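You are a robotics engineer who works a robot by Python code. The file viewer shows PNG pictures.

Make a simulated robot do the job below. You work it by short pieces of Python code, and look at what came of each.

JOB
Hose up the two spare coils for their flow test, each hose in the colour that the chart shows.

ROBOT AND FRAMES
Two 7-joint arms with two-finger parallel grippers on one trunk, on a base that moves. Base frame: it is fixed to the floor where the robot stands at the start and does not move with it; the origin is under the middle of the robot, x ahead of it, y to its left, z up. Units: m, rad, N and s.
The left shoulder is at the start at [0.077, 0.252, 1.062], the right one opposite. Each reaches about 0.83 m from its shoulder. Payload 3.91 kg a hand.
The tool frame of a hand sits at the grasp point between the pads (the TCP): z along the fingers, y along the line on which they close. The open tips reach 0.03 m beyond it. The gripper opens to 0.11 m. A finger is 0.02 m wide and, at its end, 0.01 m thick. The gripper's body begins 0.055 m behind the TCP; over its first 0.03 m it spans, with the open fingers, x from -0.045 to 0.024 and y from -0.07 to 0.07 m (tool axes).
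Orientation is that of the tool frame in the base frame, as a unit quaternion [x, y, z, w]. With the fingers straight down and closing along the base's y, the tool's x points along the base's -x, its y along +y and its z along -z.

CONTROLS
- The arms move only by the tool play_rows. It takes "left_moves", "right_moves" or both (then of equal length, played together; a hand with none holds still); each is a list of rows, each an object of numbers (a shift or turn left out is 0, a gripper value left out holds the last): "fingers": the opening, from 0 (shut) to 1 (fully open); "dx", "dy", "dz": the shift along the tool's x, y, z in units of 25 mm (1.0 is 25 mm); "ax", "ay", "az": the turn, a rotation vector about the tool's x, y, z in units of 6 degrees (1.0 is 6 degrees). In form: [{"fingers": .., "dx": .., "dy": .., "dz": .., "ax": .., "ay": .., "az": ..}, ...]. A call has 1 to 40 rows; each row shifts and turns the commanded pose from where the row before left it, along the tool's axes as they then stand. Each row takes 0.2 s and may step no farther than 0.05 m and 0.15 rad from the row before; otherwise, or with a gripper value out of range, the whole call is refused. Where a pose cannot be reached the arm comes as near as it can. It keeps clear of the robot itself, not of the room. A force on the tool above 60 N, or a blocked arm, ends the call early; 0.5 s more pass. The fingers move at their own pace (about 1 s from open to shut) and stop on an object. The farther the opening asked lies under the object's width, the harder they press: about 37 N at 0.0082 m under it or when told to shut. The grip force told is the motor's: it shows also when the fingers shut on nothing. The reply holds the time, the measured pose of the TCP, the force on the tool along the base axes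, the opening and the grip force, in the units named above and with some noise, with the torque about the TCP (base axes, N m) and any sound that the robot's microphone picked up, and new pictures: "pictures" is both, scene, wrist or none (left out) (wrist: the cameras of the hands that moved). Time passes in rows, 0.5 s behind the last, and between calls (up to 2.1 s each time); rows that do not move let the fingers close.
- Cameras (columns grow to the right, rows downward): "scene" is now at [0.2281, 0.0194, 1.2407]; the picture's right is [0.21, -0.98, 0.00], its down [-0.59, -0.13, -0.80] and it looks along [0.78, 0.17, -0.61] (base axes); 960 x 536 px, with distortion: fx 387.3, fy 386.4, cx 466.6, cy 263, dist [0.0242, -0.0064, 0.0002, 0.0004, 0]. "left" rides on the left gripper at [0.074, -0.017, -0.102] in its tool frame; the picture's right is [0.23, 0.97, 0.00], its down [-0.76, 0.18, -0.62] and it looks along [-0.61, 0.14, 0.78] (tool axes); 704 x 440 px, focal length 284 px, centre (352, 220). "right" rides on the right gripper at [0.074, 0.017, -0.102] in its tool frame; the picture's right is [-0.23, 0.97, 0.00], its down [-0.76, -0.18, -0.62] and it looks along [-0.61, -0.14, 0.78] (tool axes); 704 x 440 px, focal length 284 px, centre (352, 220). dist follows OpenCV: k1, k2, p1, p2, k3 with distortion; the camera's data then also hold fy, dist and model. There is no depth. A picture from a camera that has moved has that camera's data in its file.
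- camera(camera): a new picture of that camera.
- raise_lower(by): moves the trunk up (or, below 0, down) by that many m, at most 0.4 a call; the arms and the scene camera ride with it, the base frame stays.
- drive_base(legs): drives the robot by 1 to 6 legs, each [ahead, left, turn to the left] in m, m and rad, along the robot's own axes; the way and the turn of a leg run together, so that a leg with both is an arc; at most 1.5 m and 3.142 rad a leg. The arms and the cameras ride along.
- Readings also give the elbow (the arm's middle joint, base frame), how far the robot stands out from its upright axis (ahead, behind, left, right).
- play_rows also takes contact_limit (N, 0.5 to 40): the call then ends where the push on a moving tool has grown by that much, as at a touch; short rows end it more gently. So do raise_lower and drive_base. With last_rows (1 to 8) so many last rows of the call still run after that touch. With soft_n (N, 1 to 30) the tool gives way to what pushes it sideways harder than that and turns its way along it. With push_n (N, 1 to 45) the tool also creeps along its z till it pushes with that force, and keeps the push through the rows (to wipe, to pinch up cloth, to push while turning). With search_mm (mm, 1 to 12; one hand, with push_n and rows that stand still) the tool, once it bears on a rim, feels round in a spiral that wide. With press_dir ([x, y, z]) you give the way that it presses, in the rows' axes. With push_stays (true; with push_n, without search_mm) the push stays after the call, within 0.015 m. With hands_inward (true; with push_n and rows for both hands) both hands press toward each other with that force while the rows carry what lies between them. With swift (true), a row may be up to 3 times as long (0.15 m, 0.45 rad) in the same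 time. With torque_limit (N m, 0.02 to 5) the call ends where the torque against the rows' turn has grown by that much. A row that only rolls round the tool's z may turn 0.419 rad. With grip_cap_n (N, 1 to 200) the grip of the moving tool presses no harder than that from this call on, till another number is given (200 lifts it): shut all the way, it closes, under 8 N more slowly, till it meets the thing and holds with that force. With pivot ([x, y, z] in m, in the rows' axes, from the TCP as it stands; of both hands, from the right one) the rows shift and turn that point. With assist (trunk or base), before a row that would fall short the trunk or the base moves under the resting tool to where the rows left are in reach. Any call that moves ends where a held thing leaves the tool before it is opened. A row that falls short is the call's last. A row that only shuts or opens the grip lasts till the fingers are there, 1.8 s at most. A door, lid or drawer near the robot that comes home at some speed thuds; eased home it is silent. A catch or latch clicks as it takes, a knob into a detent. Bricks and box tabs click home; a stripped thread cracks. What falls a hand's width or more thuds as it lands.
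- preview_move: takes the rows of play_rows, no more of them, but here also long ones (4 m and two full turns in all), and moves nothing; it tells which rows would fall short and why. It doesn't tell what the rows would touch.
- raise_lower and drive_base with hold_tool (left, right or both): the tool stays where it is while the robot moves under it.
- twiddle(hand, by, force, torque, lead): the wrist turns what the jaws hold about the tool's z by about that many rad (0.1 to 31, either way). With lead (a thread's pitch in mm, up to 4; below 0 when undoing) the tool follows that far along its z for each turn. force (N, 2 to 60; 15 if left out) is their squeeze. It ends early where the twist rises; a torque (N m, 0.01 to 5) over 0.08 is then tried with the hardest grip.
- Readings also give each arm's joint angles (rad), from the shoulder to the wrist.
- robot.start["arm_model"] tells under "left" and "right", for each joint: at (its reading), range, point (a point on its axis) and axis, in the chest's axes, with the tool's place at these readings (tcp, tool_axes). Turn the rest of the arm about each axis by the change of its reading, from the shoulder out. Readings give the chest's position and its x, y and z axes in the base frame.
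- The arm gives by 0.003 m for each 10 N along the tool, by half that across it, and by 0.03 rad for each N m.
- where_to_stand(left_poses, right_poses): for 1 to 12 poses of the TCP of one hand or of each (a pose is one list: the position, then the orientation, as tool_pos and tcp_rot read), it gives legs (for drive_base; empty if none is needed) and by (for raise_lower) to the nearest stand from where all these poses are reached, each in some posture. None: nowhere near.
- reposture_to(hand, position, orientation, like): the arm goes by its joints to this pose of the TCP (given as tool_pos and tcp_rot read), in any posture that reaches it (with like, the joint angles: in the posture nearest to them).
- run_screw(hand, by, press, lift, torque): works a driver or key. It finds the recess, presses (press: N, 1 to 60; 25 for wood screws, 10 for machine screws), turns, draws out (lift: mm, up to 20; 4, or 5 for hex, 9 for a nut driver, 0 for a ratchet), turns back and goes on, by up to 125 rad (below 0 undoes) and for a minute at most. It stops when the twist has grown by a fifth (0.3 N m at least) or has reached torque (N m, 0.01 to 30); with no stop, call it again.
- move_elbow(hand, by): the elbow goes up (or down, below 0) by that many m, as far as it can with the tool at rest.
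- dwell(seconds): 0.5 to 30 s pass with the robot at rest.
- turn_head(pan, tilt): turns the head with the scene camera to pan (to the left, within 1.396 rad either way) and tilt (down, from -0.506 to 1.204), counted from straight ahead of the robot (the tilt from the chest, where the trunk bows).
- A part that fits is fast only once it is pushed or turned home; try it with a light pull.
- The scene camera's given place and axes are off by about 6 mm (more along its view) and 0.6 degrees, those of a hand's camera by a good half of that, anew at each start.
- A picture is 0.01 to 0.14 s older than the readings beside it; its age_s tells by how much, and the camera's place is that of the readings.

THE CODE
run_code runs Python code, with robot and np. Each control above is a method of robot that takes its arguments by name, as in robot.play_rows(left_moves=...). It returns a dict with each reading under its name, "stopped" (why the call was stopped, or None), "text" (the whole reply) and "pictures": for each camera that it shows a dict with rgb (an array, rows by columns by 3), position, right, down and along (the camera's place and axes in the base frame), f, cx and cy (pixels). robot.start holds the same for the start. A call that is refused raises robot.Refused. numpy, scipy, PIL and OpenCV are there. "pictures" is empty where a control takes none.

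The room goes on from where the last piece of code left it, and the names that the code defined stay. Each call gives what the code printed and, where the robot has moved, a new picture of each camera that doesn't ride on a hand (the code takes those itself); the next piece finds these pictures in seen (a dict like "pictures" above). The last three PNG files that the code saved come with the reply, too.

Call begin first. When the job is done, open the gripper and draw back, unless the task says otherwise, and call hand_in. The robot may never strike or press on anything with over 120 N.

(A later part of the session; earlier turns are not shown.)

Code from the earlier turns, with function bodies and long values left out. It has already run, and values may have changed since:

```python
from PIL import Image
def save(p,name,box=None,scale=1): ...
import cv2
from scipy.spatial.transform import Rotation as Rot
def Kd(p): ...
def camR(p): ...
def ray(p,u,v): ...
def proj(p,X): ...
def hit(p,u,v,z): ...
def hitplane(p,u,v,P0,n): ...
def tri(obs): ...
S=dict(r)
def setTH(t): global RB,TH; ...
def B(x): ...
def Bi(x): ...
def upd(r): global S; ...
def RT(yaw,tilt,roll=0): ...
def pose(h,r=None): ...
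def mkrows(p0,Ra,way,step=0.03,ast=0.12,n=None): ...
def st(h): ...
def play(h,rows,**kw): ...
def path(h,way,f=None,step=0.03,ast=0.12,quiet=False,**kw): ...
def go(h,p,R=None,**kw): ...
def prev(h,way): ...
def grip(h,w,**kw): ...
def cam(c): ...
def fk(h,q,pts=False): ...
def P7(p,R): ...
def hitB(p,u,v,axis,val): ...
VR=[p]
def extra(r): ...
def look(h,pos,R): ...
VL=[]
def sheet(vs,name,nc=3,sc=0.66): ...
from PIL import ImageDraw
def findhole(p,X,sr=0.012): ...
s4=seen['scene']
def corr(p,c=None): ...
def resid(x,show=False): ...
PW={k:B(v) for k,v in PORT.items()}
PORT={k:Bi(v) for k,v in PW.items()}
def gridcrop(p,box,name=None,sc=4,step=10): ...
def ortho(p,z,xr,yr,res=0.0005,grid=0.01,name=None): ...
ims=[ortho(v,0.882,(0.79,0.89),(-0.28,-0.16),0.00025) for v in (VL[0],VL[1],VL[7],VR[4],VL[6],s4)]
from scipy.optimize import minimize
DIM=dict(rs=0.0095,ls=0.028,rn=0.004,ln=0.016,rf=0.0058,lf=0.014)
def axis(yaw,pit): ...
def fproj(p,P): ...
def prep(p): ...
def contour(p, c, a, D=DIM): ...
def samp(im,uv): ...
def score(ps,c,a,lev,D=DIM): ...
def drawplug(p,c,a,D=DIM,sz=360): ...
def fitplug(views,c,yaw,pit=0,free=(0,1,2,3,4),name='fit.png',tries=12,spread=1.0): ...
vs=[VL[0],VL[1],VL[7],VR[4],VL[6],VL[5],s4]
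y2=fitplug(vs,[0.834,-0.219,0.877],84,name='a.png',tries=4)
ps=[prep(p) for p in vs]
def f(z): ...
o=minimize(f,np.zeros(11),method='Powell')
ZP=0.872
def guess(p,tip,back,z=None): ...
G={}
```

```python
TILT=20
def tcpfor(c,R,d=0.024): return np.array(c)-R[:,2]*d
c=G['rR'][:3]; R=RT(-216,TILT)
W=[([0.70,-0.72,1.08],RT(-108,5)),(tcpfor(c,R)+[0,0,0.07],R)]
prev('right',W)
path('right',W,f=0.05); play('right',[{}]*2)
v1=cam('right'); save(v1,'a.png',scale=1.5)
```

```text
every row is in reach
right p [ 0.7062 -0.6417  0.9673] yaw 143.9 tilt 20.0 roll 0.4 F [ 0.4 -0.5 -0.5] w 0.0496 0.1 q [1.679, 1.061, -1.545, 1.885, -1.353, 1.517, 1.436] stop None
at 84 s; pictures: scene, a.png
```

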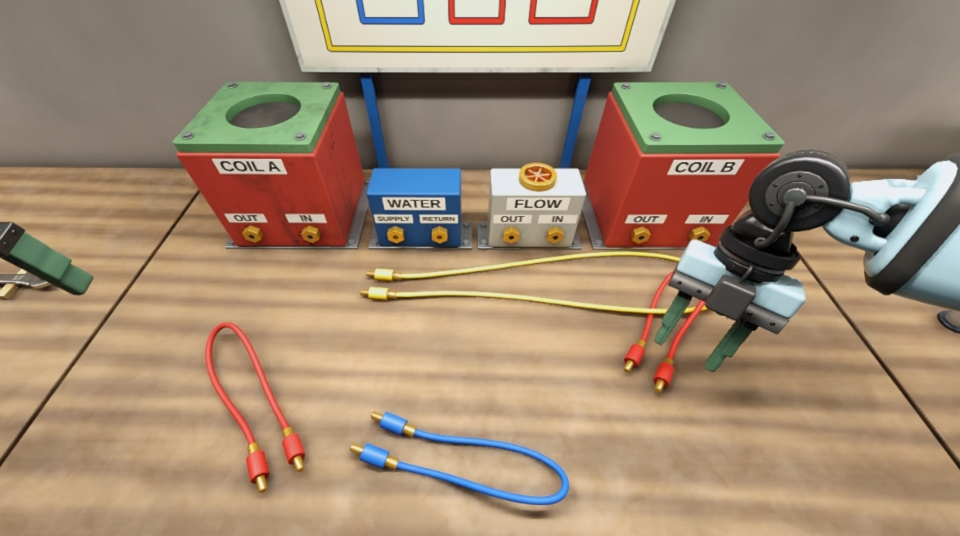

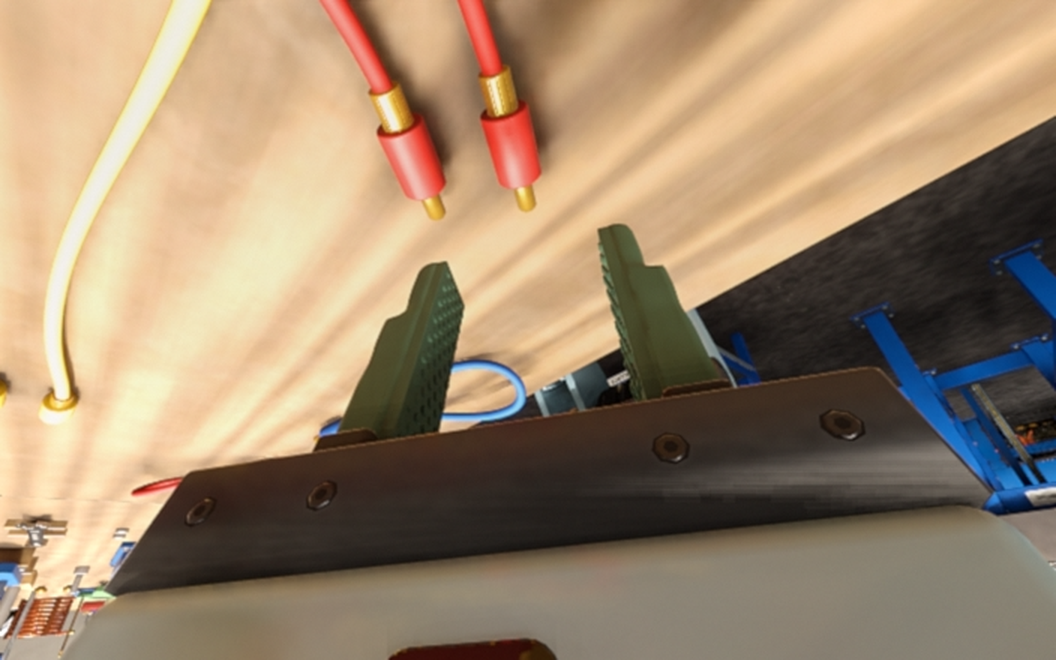

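```python
x=fitplug([v1,s4,VR[0]],G['rR'][:3],144,5,name='a.png',tries=5)
xl=fitplug([v1,s4,VR[0]],G['rL'][:3],141,5,name='b.png',tries=5)
```

```text
plug c [ 0.6994 -0.6358  0.8746] yaw 143.5 pitch 10.1 score [5.06, 5.05, 5.05, 5.05]
plug c [ 0.7283 -0.6046  0.874 ] yaw 141.6 pitch 5.8 score [4.98, 4.98, 4.98, 4.98]
at 84 s; pictures: a.png, b.png
```

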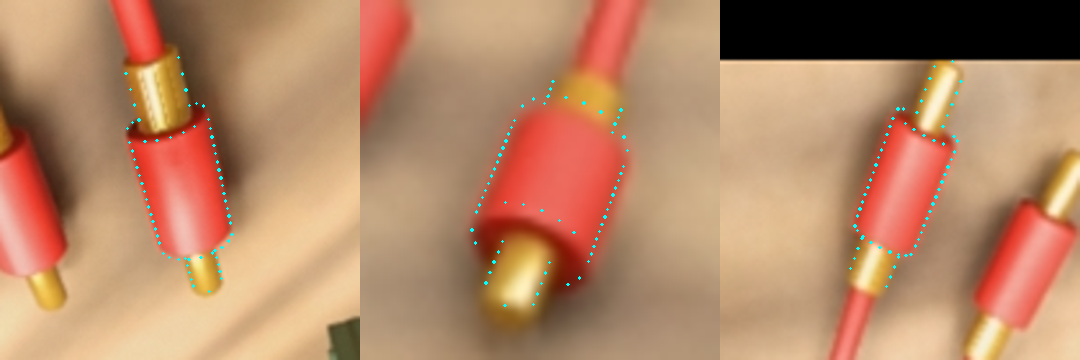

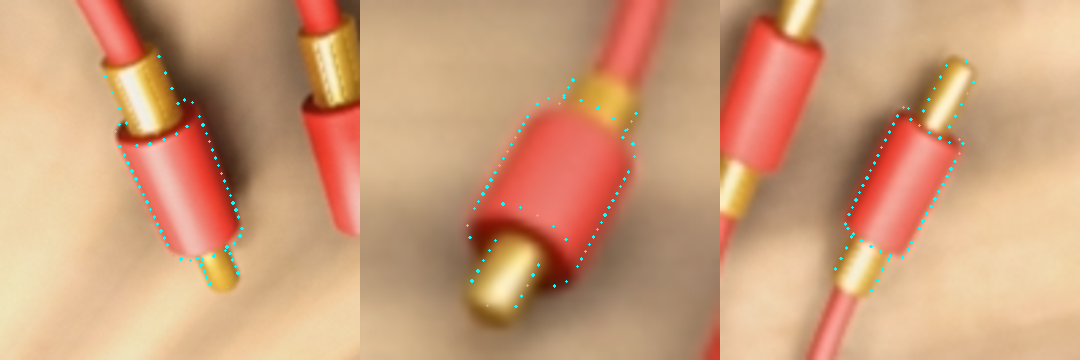

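```python
c=np.array([0.699,-0.6358,0.873]); R=RT(-216.5,TILT)
go('right',tcpfor(c,R)+[0,0,0.025],R,f=0.034)
go('right',tcpfor(c,R)+[0,0,-0.012],R,step=0.002,contact_limit=3)
v2=cam('right'); save(v2,'a.png',scale=1.5)
p,R_=pose('right'); print('low corner',p+R_@[0.01,0,0.03])
```

```text
right p [ 0.7044 -0.6402  0.9215] yaw 143.7 tilt 20.0 roll 0.3 F [-0.2  0.7  0.8] w 0.0337 0.0 q [1.597, 1.04, -1.574, 1.852, -1.421, 1.433, 1.414] stop None
  >> stopped in row 17 (right hand): the force on the tool changed by as much as was asked; the commanded pose now lies on the row's line, as far along as the tool got
right p [ 0.7052 -0.6399  0.8914] yaw 143.6 tilt 19.8 roll -0.1 F [-0.8  0.3 -0.5] w 0.0337 0.1 q [1.543, 1.025, -1.588, 1.815, -1.459, 1.379, 1.382] stop stopped in row 17 (right hand): the force on the tool changed by as much as was asked; the commanded pose now lies on the row's line, as far along as the tool got
low corner [ 0.7046 -0.6394  0.8598]
at 88 s; pictures: scene, a.png
```

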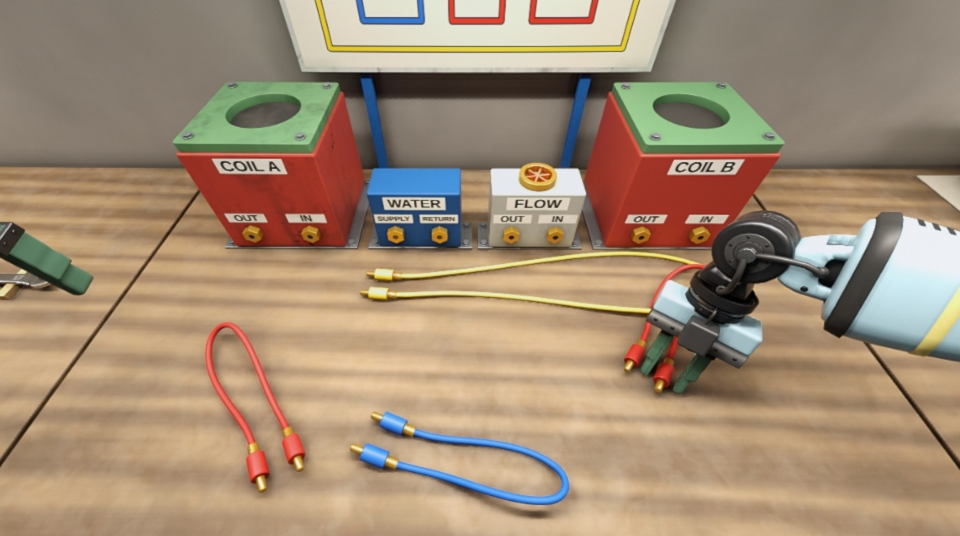

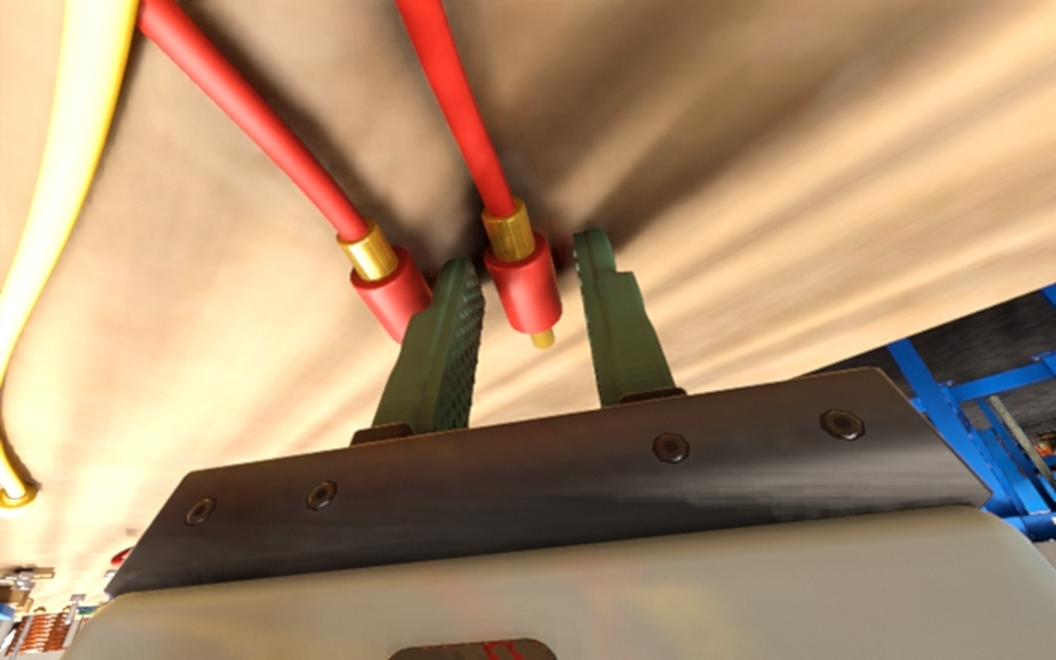

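```python
p,R=pose('right')
go('right',p+[0,0,0.001],R,quiet=True)
grip('right',0)
v3=cam('right')
go('right',p+[0,0,0.08],R,step=0.012)
v4=cam('right'); sheet([v3,v4],'a.png',2,1)
```

```text
right p [ 0.7045 -0.6417  0.8932] yaw 143.6 tilt 19.8 roll -0.1 F [-0.3  0.2  0.8] w 0.0183 36.9 q [1.543, 1.026, -1.587, 1.817, -1.459, 1.381, 1.384] stop None
right p [ 0.7054 -0.6385  0.9709] yaw 143.5 tilt 20.0 roll 0.0 F [ 0.  -0.5 -0.9] w 0.0183 37.6 q [1.656, 1.061, -1.503, 1.894, -1.358, 1.531, 1.452] stop None
at 91 s; pictures: scene, a.png
```

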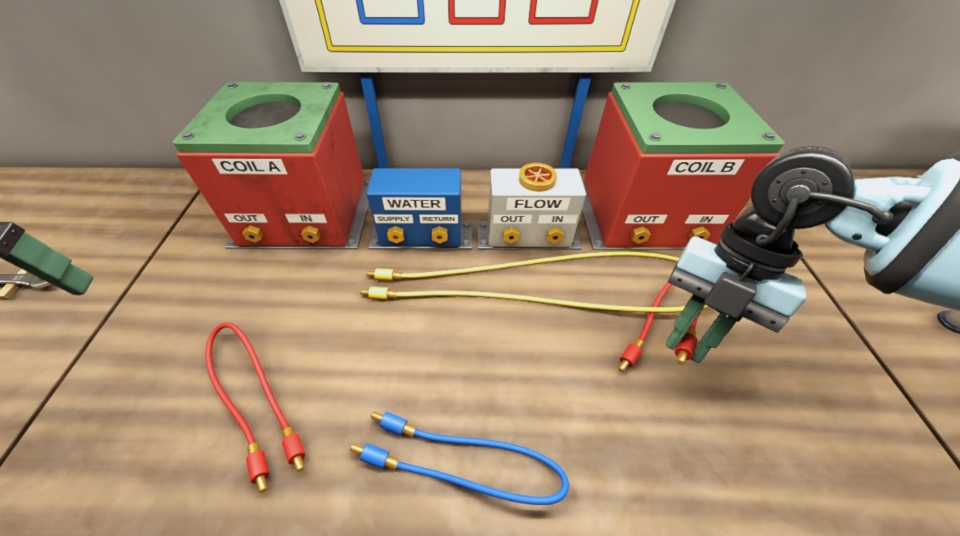

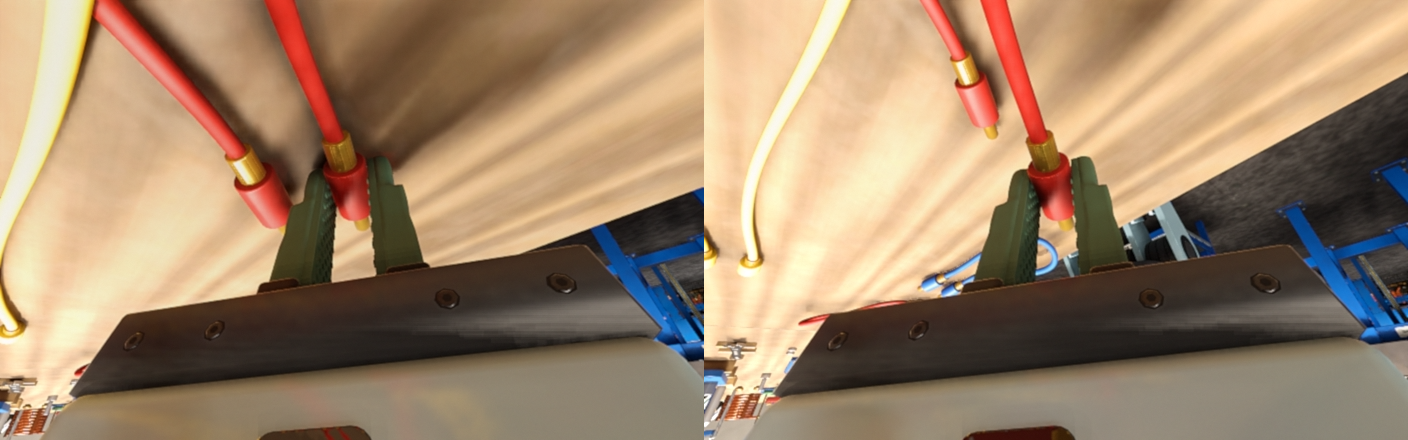

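```python
go('right',[0.74,-0.66,1.12],RT(-180,15),step=0.012,ast=0.06)
v4=cam('right'); save(v4,'a.png')
```

```text
right p [ 0.7383 -0.6618  1.1196] yaw 179.9 tilt 14.6 roll -0.1 F [-0.4  0.4 -1.1] w 0.0183 37.5 q [2.025, 0.962, -1.501, 1.77, -1.244, 1.909, 0.88] stop None
at 94 s; pictures: scene, a.png
```

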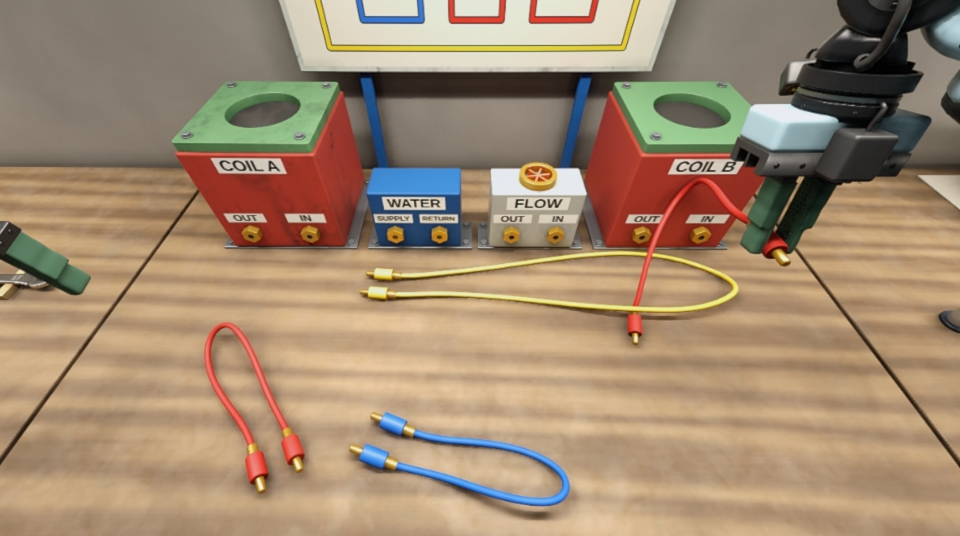

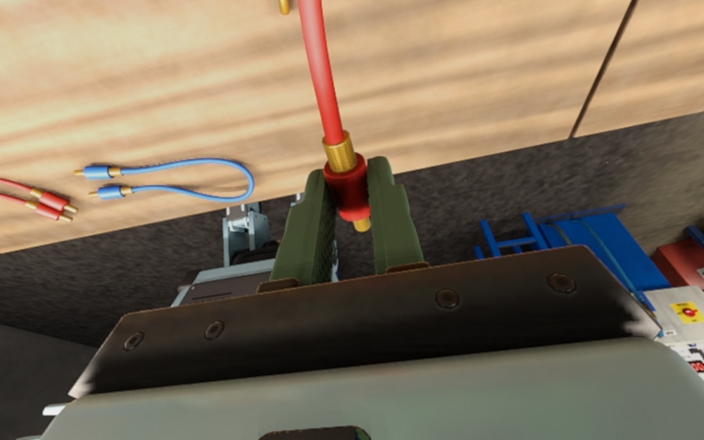

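```python
go('right',[0.77,-0.66,1.20],RT(-150,5),step=0.012,ast=0.06)
a=cam('scene')
go('right',[0.77,-0.66,1.26],RT(-110,0),step=0.012,ast=0.06)
save(a,'a.png')
```

```text
right p [ 0.7704 -0.6597  1.2009] yaw -150.0 tilt 5.0 roll -0.2 F [-0.3 -0.1 -1.5] w 0.0183 36.8 q [2.328, 0.885, -1.682, 1.67, -1.229, 1.866, 0.291] stop None
right p [ 0.7702 -0.66    1.2588] yaw -109.9 tilt -0.1 roll -0.1 F [-0.4 -0.7 -0.5] w 0.0183 37.1 q [2.45, 0.871, -1.698, 1.609, -1.171, 1.874, -0.442] stop None
at 101 s; pictures: scene, a.png
```

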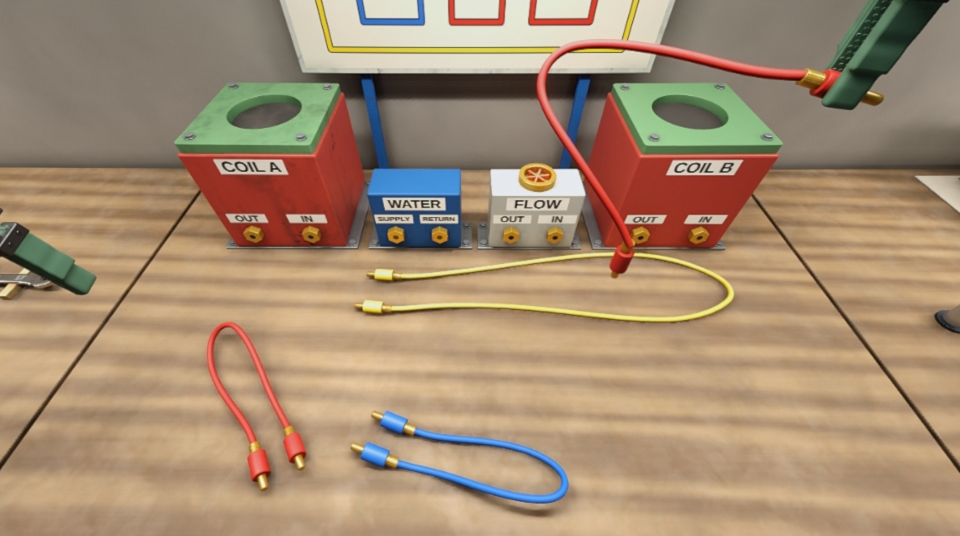

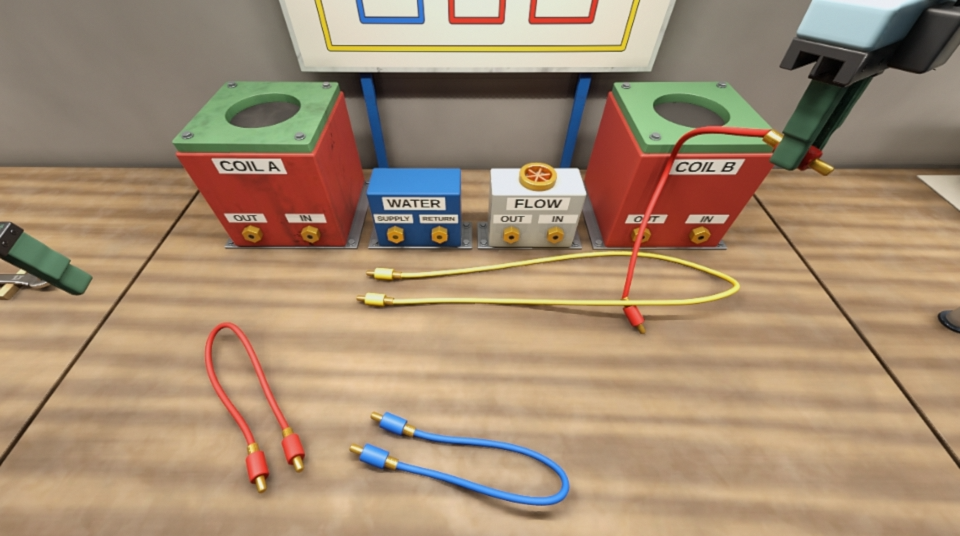

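```python
go('right',[0.72,-0.80,1.25],RT(-20,5),step=0.015,ast=0.08)
s=cam('scene')
c,yaw=guess(s,(356,308),(390,307)); x=fitplug([s],c,yaw,free=(0,1,3),name='b.png',tries=4)
R=RT(x[3],TILT)
W=[([0.74,-0.1,1.08],RT(45,10)),(tcpfor(x[:3],R)+[0,0,0.07],R)]
prev('left',W)
path('left',W,f=0.05); play('left',[{}]*2)
v1=cam('left'); save(v1,'a.png',scale=1.5)
x=fitplug([v1],x[:3],x[3],free=(0,1,3),name='b.png',tries=4)
```

```text
right p [ 0.7209 -0.8003  1.2512] yaw -19.8 tilt 5.1 roll -0.4 F [ 0.1  0.4 -1.1] w 0.0183 36.5 q [2.494, 1.23, -1.656, 1.724, -1.346, 1.981, -2.267] stop None
plug c [ 0.8118 -0.2153  0.872 ] yaw 82.6 pitch 0.0 score [4.93, 4.93, 4.93, 4.93]
every row is in reach
left p [ 0.8131 -0.2237  0.9639] yaw 83.0 tilt 19.9 roll 0.1 F [-0.1  0.6  0.6] w 0.0505 0.1 q [1.775, 0.354, -1.662, 1.534, -1.822, 1.752, -0.511] stop None
plug c [ 0.8116 -0.217   0.872 ] yaw 83.8 pitch 0.0 score [5.39, 5.39, 5.39, 5.39]
at 113 s; pictures: scene, a.png, b.png
```

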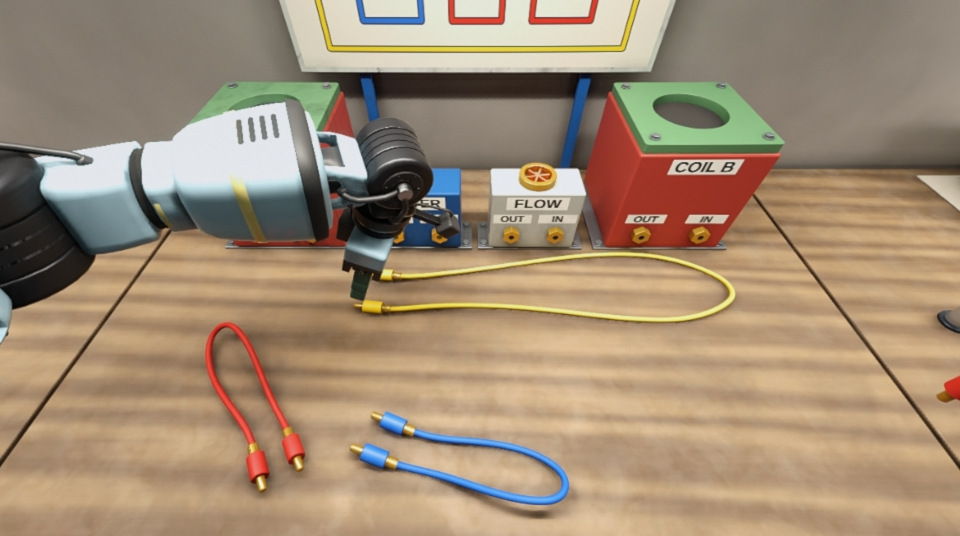

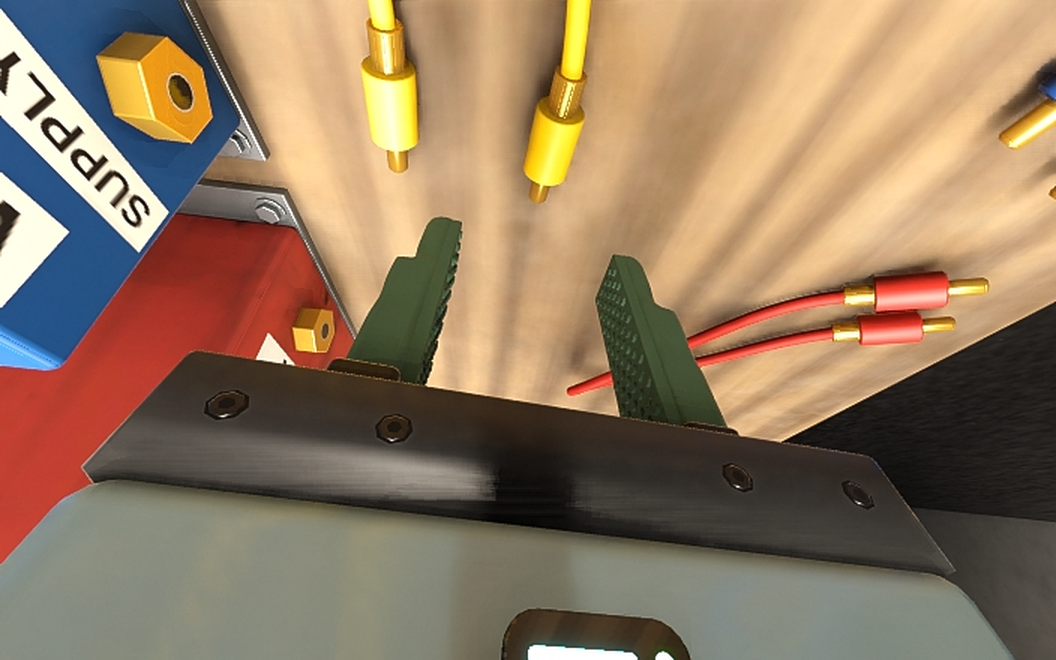

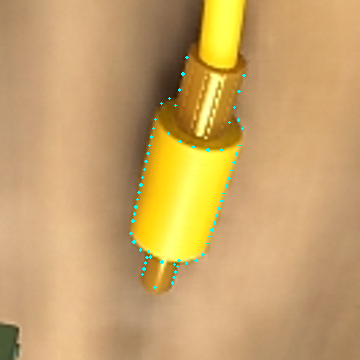

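```python
ZP=0.871
def descend(h,c,yaw,w=0.034,back=0.002,tilt=None):
    R=RT(yaw,TILT if tilt is None else tilt); c=np.array([c[0],c[1],0.8705])-axis(yaw,0)*back
    t=tcpfor(c,R,0.0234)
    go(h,t+[0,0,0.022],R,f=w,quiet=True); play(h,[{}]*2)
    r=go(h,t+[0,0,-0.004],R,step=0.002,contact_limit=3,quiet=True)
    p,_=pose(h); print('touch z',p[2])
    go(h,[t[0],t[1],p[2]+0.0008],R)
    return cam(h)
v2=descend('left',x[:3],x[3])
x2=fitplug([v1,v2],x[:3],x[3],name='b.png',tries=4)
grip('left',0)
v3=cam('left')
p,R=pose('left'); go('left',p+[0,0,0.06],R,step=0.012)
v4=cam('left'); sheet([v2,v3,v4],'a.png',2,1)
```

```text
>> stopped in row 14 (left hand): the force on the tool changed by as much as was asked; the commanded pose now lies on the row's line, as far along as the tool got
touch z 0.892
left p [ 0.8104 -0.2273  0.892 ] yaw 83.9 tilt 20.0 roll -0.3 F [-1.1 -0.2  0.8] w 0.0343 0.1 q [1.669, 0.323, -1.721, 1.47, -1.913, 1.646, -0.489] stop None
plug c [ 0.8118 -0.2161  0.8709] yaw 84.1 pitch 0.4 score [4.33, 4.33, 4.33, 4.32]
left p [ 0.8104 -0.2272  0.892 ] yaw 83.9 tilt 20.0 roll -0.3 F [ 0.7 -0.2  0.5] w 0.0185 36.6 q [1.669, 0.323, -1.723, 1.47, -1.915, 1.646, -0.489] stop None
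left p [ 0.811  -0.2261  0.9523] yaw 83.9 tilt 20.0 roll -0.3 F [ 0.1 -0.4 -0.4] w 0.0185 37.0 q [1.756, 0.347, -1.667, 1.538, -1.84, 1.74, -0.483] stop None
at 121 s; pictures: scene, b.png, a.png
```

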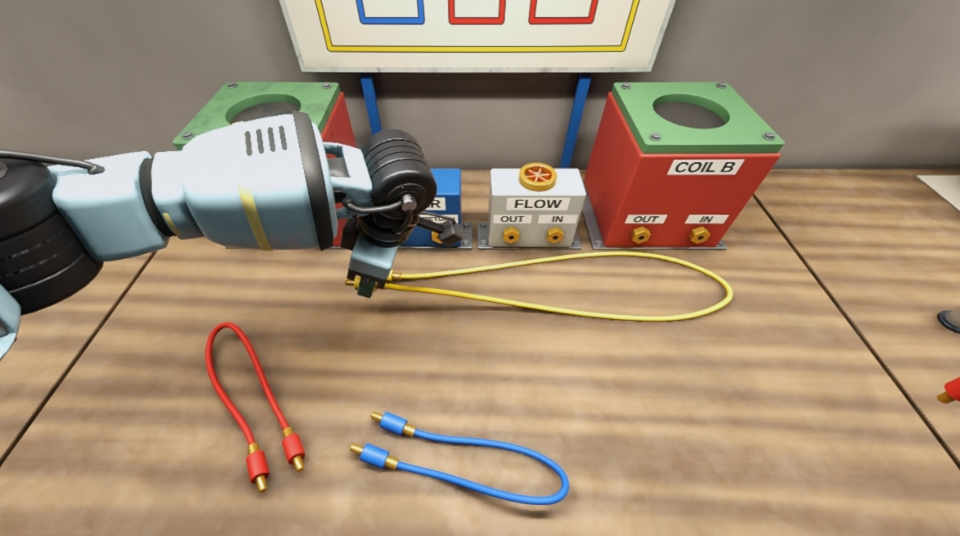

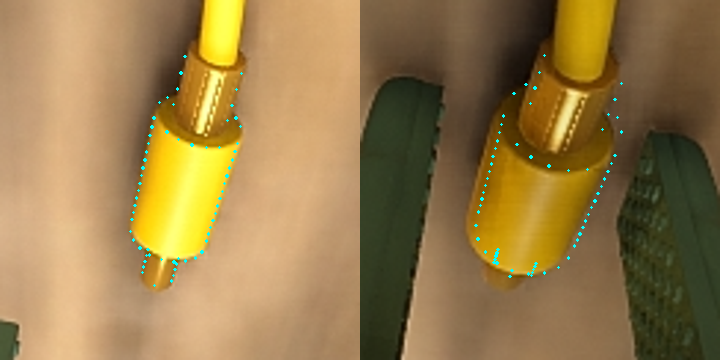

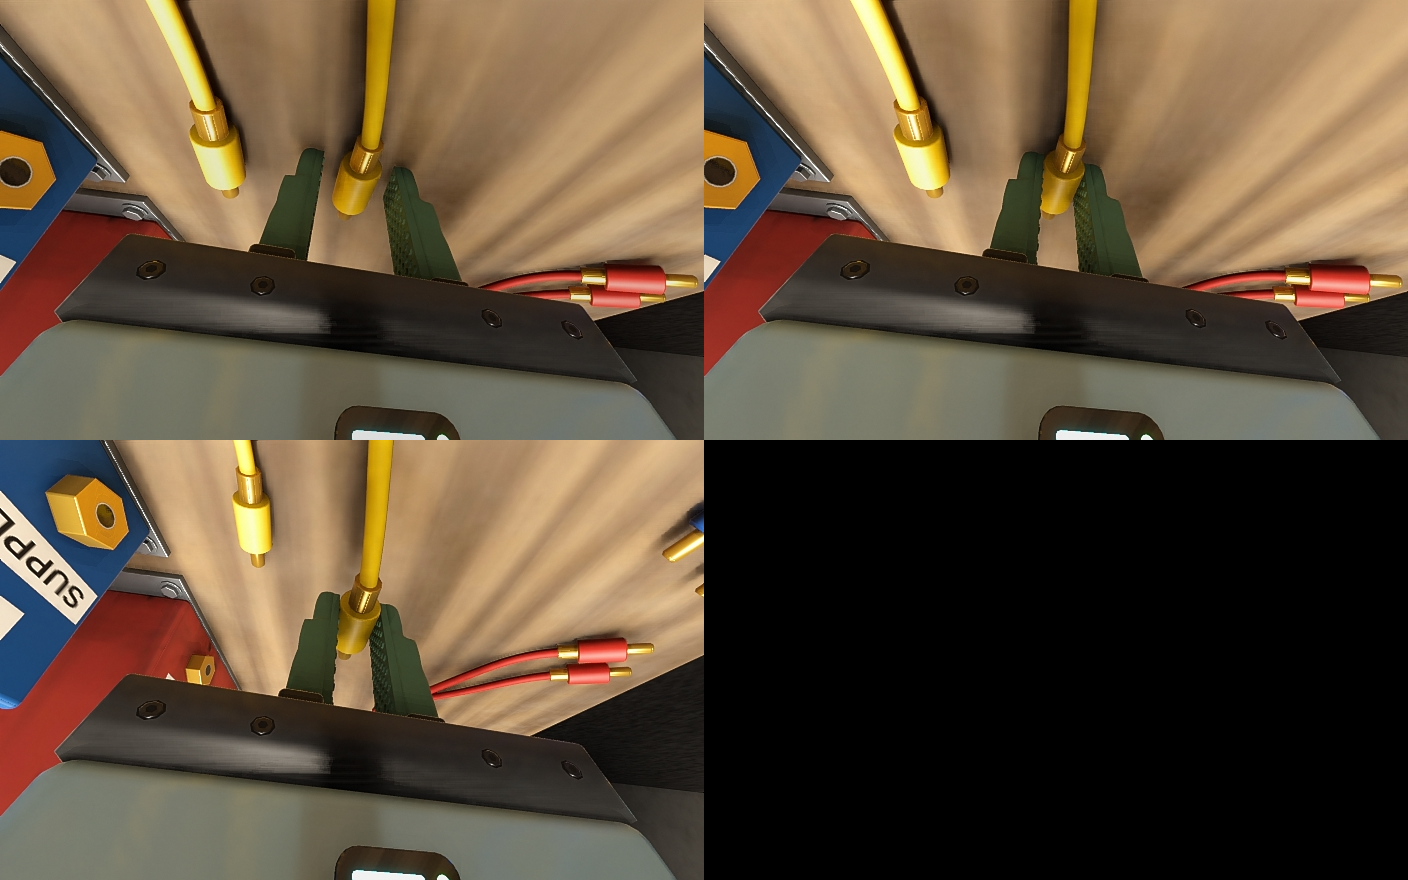

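```python
def inhand(h,v,c,yaw,pit):
    p,R=Bi(v['tool'][0]),RB.T@v['tool'][1]
    ct=R.T@(np.array(c)-p); at=R.T@axis(yaw,pit); ct[1]=0; at[1]=0; at/=np.linalg.norm(at)
    return ct,at
HOLD={}
HOLD['left']=inhand('left',v2,[x2[0],x2[1],0.8705],x2[3],0); print(HOLD)
LT=0.015+0.017
def tcp_at_port(h,k,gap,R=None):
    ct,at=HOLD[h]; R=RT(0,TILT) if R is None else R
    return PORT[k]-[gap,0,0]-R@(ct+at*LT)
t=tcp_at_port('left','ao',0.02); print(t)
W=[([0.80,-0.15,1.02],RT(70,20)),([0.81,-0.02,1.02],RT(30,20)),([0.85,t[1],0.99],RT(0,20)),(t,RT(0,20))]
prev('left',W)
path('left',W,step=0.012,ast=0.06); play('left',[{}]*2)
v5=cam('left'); save(v5,'a.png',scale=1.5)
```

```text
{'left': (array([-0.0033,  0.    ,  0.0241]), array([-0.9399,  0.    ,  0.3416]))}
[0.8703 0.0062 0.9272]
every row is in reach
left p [0.871  0.0052 0.9267] yaw 0.0 tilt 20.0 roll 0.2 F [ 0.1  0.  -0.4] w 0.0185 36.9 q [1.719, 0.984, -1.696, 1.604, -1.899, 1.056, -2.421] stop None
at 129 s; pictures: scene, a.png
```

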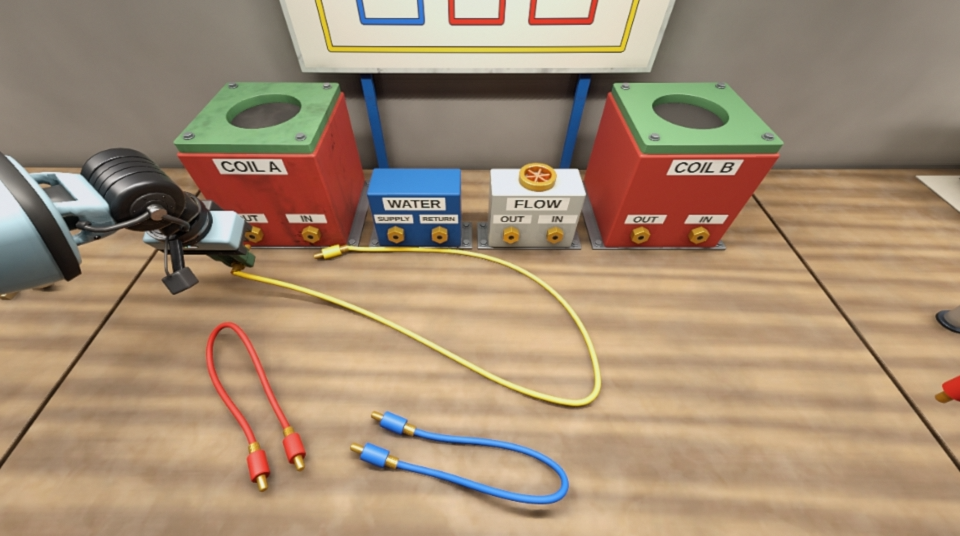

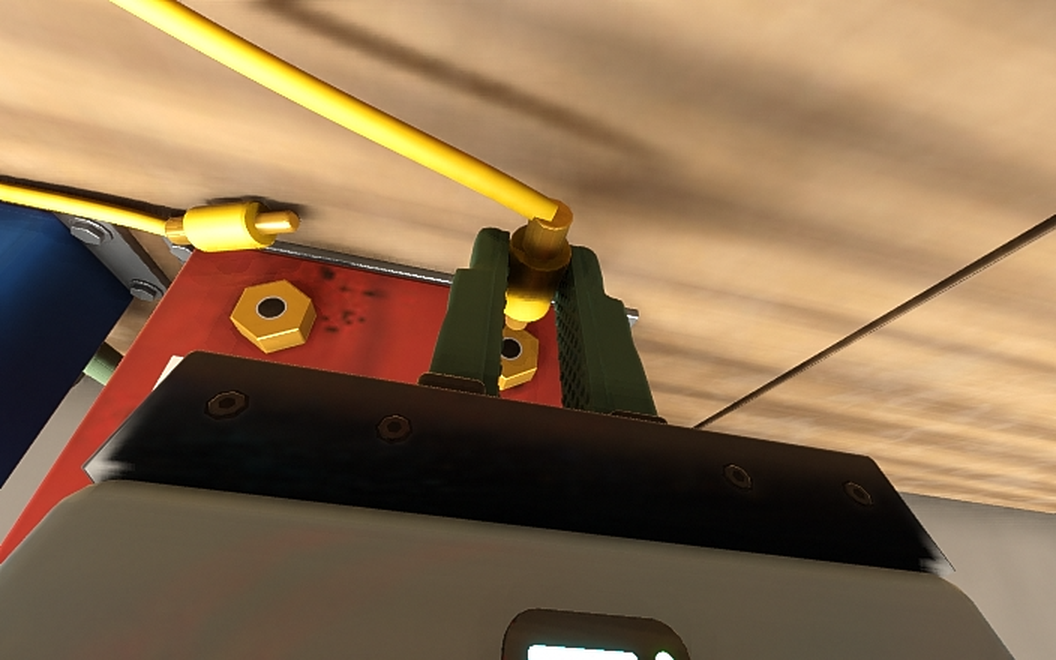

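```python
def checkview(h,v,k=None,name='a.png',extra_views=()):
    ims=[]
    for vv in list(extra_views)+[v]:
        q=prep(vv); p,R=Bi(vv['tool'][0]),RB.T@vv['tool'][1]; ct,at=HOLD[h]
        c=p+R@ct; a=R@at
        P,N=contour(q,c,a); uv=fproj(q,P); m=fproj(q,c[None])[0]; box=(int(m[0])-55,int(m[1])-50,int(m[0])+55,int(m[1])+75); sc=6
        im=Image.fromarray(np.array(vv['rgb']).astype(np.uint8)).crop(box).resize((110*sc,125*sc),Image.BICUBIC); d=ImageDraw.Draw(im)
        def dot(u,v_,col):
            x,y=(u-box[0]+0.5)*sc,(v_-box[1]+0.5)*sc; d.ellipse((x-2,y-2,x+2,y+2),fill=col)
        for u,v_ in uv: dot(u,v_,(0,255,255))
        if k and vv is v:
            th=np.linspace(0,2*np.pi,16,endpoint=False)
            for u,v_ in fproj(q,PORT[k]+0.0045*np.stack([0*th,np.cos(th),np.sin(th)],1)): dot(u,v_,(0,255,0))
            print('tip - port',c+a*LT-PORT[k])
        ims.append(im)
    sheet(ims,name,len(ims),1)
checkview('left',v5,'ao',extra_views=[v3])
```

```text
tip - port [-0.0194 -0.0011 -0.0002]
at 129 s; pictures: a.png
```

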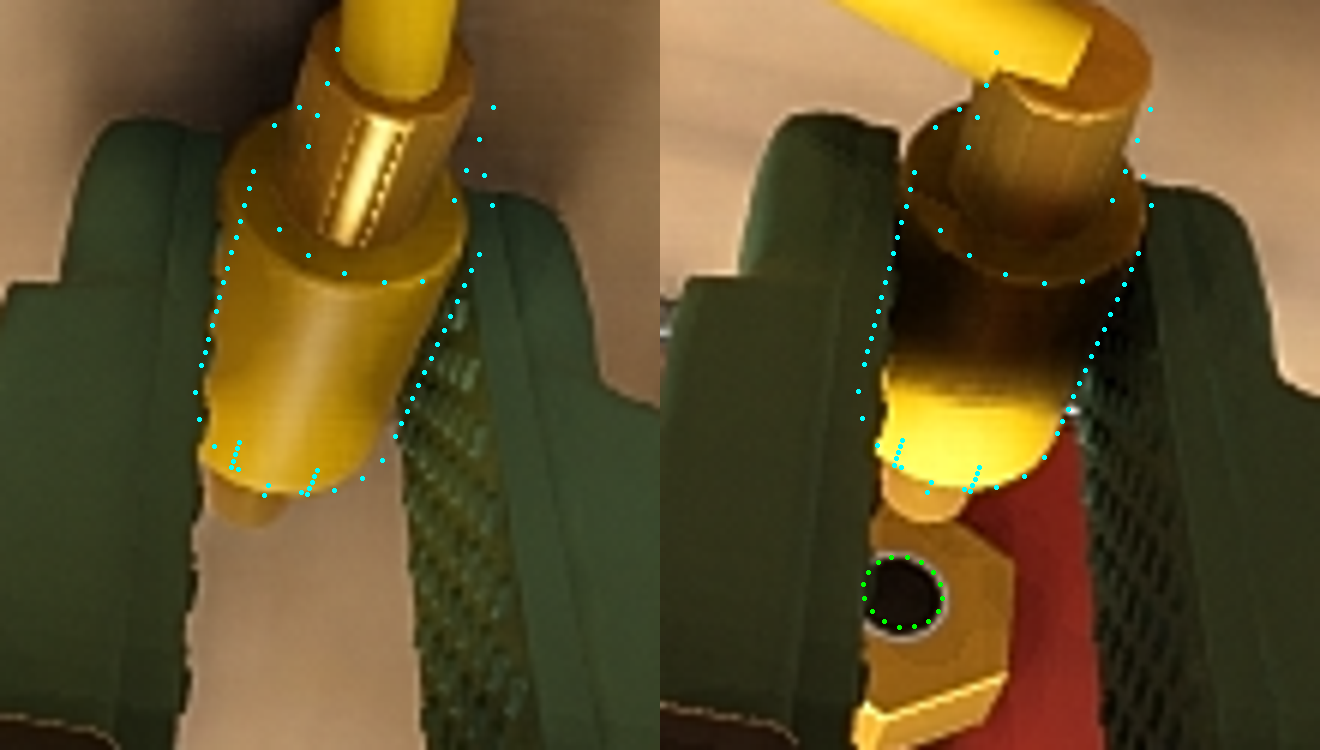

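```python
def avgpose(h,n=3):
    ps=[];qs=[]
    for i in range(n):
        play(h,[{}]); p,R=pose(h); ps.append(p); qs.append(R)
    return np.mean(ps,0),Rot.from_matrix(np.array(qs)).mean().as_matrix()
def tiperr(h,k,n=1):
    p,R=avgpose(h,n) if n>1 else pose(h); ct,at=HOLD[h]
    return p+R@(ct+at*LT)-PORT[k]
def shift(h,d,step=0.002,**kw):
    p,R=pose(h); return play(h,mkrows(p,R,[(p+np.array(d),R)],step),**kw)
def align(h,k,gap=0.004):
    for i in range(3):
        e=tiperr(h,k,2)+[gap,0,0]
        if np.abs(e[1:]).max()<0.0003 and abs(e[0])<0.001: break
        shift(h,-e,0.005)
    print('aligned',tiperr(h,k,2))
align('left','ao')
r=shift('left',[0.024,0,0],0.001,contact_limit=8)
print(tiperr('left','ao')); st('left')
v6=cam('left'); checkview('left',v6,'ao')
```

```text
aligned [-0.0043  0.0001  0.0003]
  >> stopped in row 20 (left hand): the force on the tool changed by as much as was asked; the commanded pose now lies on the row's line, as far along as the tool got
[0.0116 0.0006 0.0012]
left p [0.902  0.0066 0.9286] yaw 0.2 tilt 19.7 roll 0.2 F [-3.3  0.1 -0.1] w 0.0185 37.1 q [1.745, 0.902, -1.712, 1.454, -1.834, 1.042, -2.496] stop stopped in row 20 (left hand): the force on the tool changed by as much as was asked; the commanded pose now lies on the row's line, as far along as the tool got
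tip - port [0.0116 0.0006 0.0012]
at 138 s; pictures: scene, a.png
```

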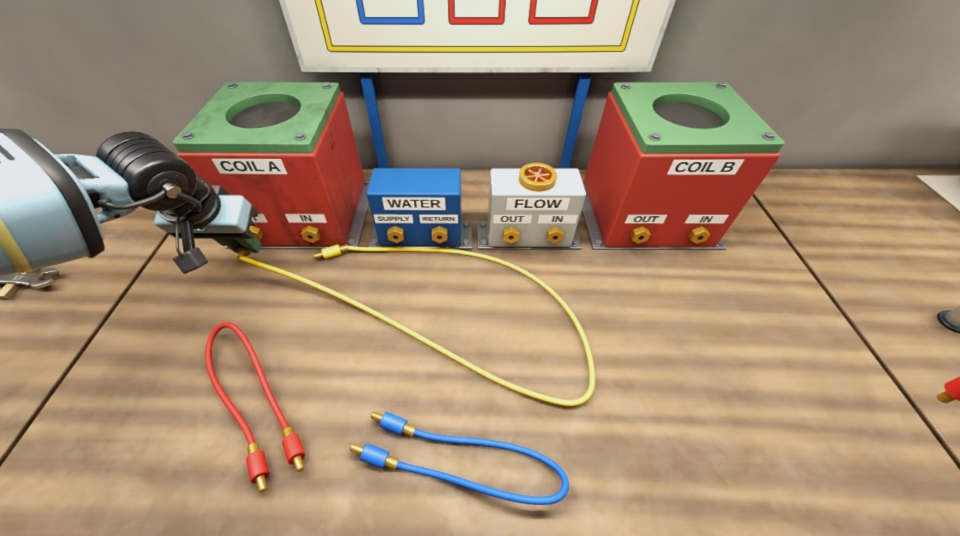

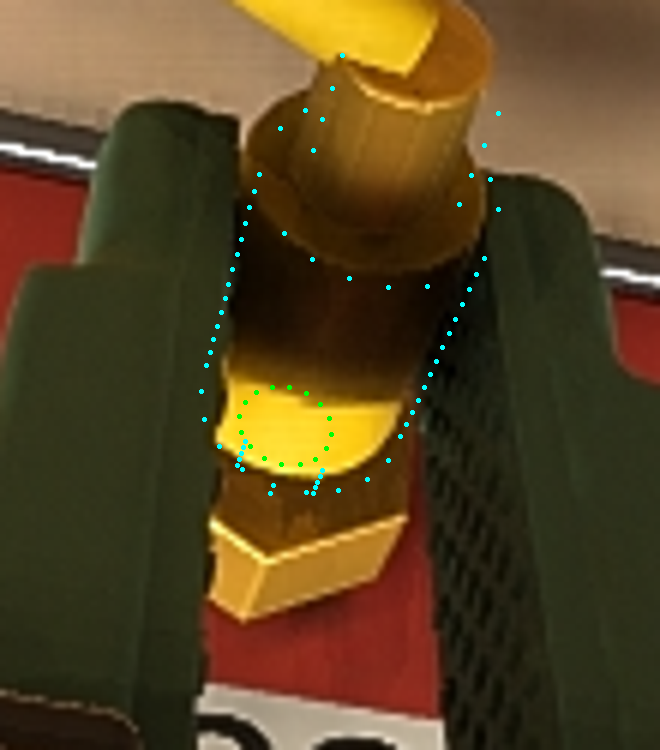

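```python
for i in range(4):
    r=shift('left',[0.003,0,0],0.001,contact_limit=22)
    print(tiperr('left','ao'),Bi(S['left_wrist_force']).round(1),S['left_gripper_width'])
    if r['stopped'] or Bi(S['left_wrist_force'])[0]<-22: break
v6=cam('left'); checkview('left',v6,'ao')
```

```text
[0.0117 0.0007 0.0012] [-7.5  1.5  3. ] 0.0185
[ 0.0121  0.0006 -0.0007] [-12.5   0.3   3.7] 0.0185
  >> heard: snap
[ 0.0163 -0.0007 -0.    ] [-12.    0.2   3.4] 0.0185
[ 0.0168 -0.0007 -0.0002] [-16.4  -0.7   2.3] 0.0185
tip - port [ 0.0168 -0.0007 -0.0002]
at 143 s; pictures: scene, a.png
```

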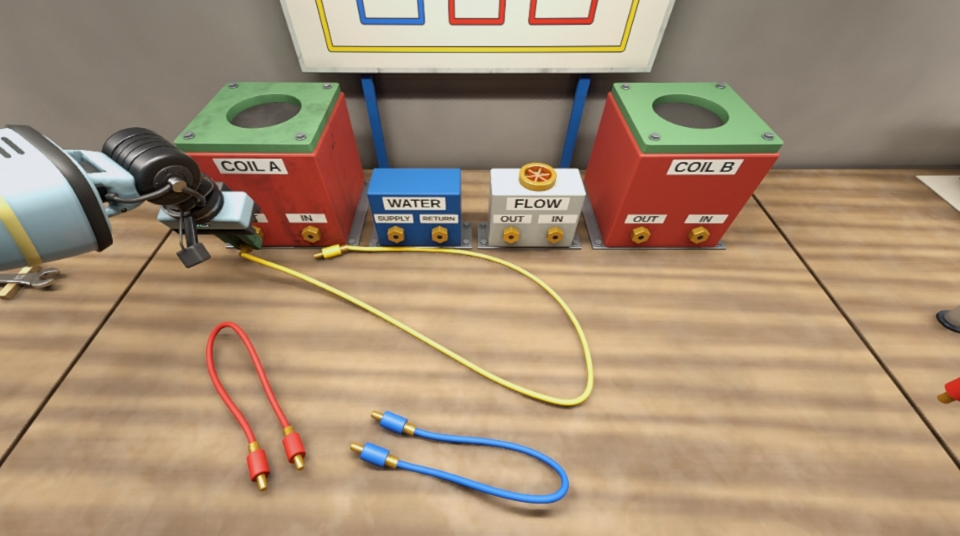

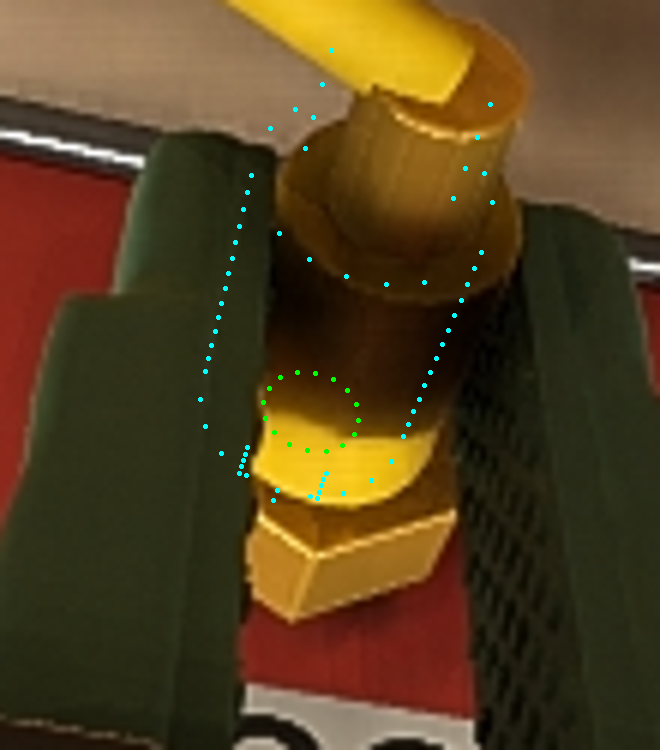

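```python
def Fx(h,n=3):
    play(h,[{}]*n); return Bi(S[h+'_wrist_force'])
def pulltest(h,k):
    for i in range(14):
        F=Fx(h)
        if F[0]>4: break
        d=min(0.004,max(0.0008,(4.5-F[0])*0.00025))
        shift(h,[-d,0,0],0.001)
        if tiperr(h,k)[0]<0.010: print('came out'); break
    print('pull',F.round(1),tiperr(h,k))
    shift(h,[max(0,F[0])*0.0003,0,0],0.001)
def release(h,w=0.036):
    grip(h,w); play(h,[{}]); p,R=pose(h)
    path(h,[(p+[-0.006,0,0.03],R),(p+[-0.04,0,0.11],R)],step=0.012)
pulltest('left','ao')
```

```text
pull [ 4.8  3.4 -0.3] [ 0.0164 -0.0006  0.0008]
at 149 s; pictures: scene
```

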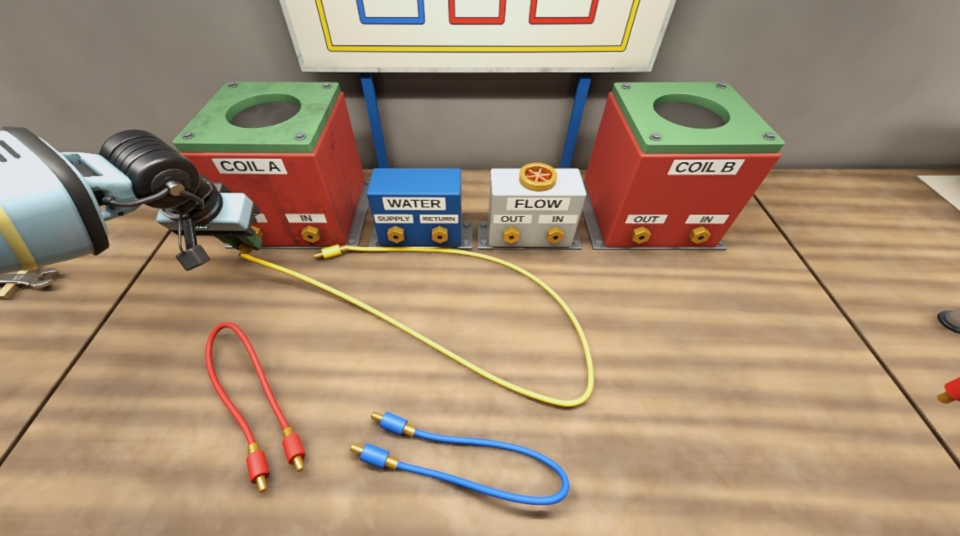

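```python
release('left')
v=look('left',[0.84,-0.08,1.0],RT(0,20)); save(v,'a.png',scale=1.5)
go('left',[0.70,0.0,1.1],RT(0,10))
s=cam('scene'); ortho(s,0.866,(0.47,1.0),(-0.95,0.2),0.001,0.05,'b.png');
```

```text
left p [0.908  0.0063 0.9278] yaw 0.0 tilt 20.0 roll 0.4 F [-0.3 -0.2  1.2] w 0.0364 0.0 q [1.742, 0.887, -1.707, 1.431, -1.836, 1.04, -2.508] stop None
left p [0.8644 0.0053 1.0359] yaw 0.0 tilt 20.0 roll 0.4 F [-0.2 -0.3 -0.6] w 0.0364 0.0 q [1.909, 1.035, -1.625, 1.689, -1.777, 1.276, -2.456] stop None
left p [0.6989 0.0007 1.1028] yaw -0.2 tilt 9.9 roll -0.0 F [-0.1 -0.1  0.2] w 0.0364 0.1 q [2.079, 1.333, -1.553, 2.187, -1.532, 1.606, -2.297] stop None
at 156 s; pictures: scene, a.png, b.png
```

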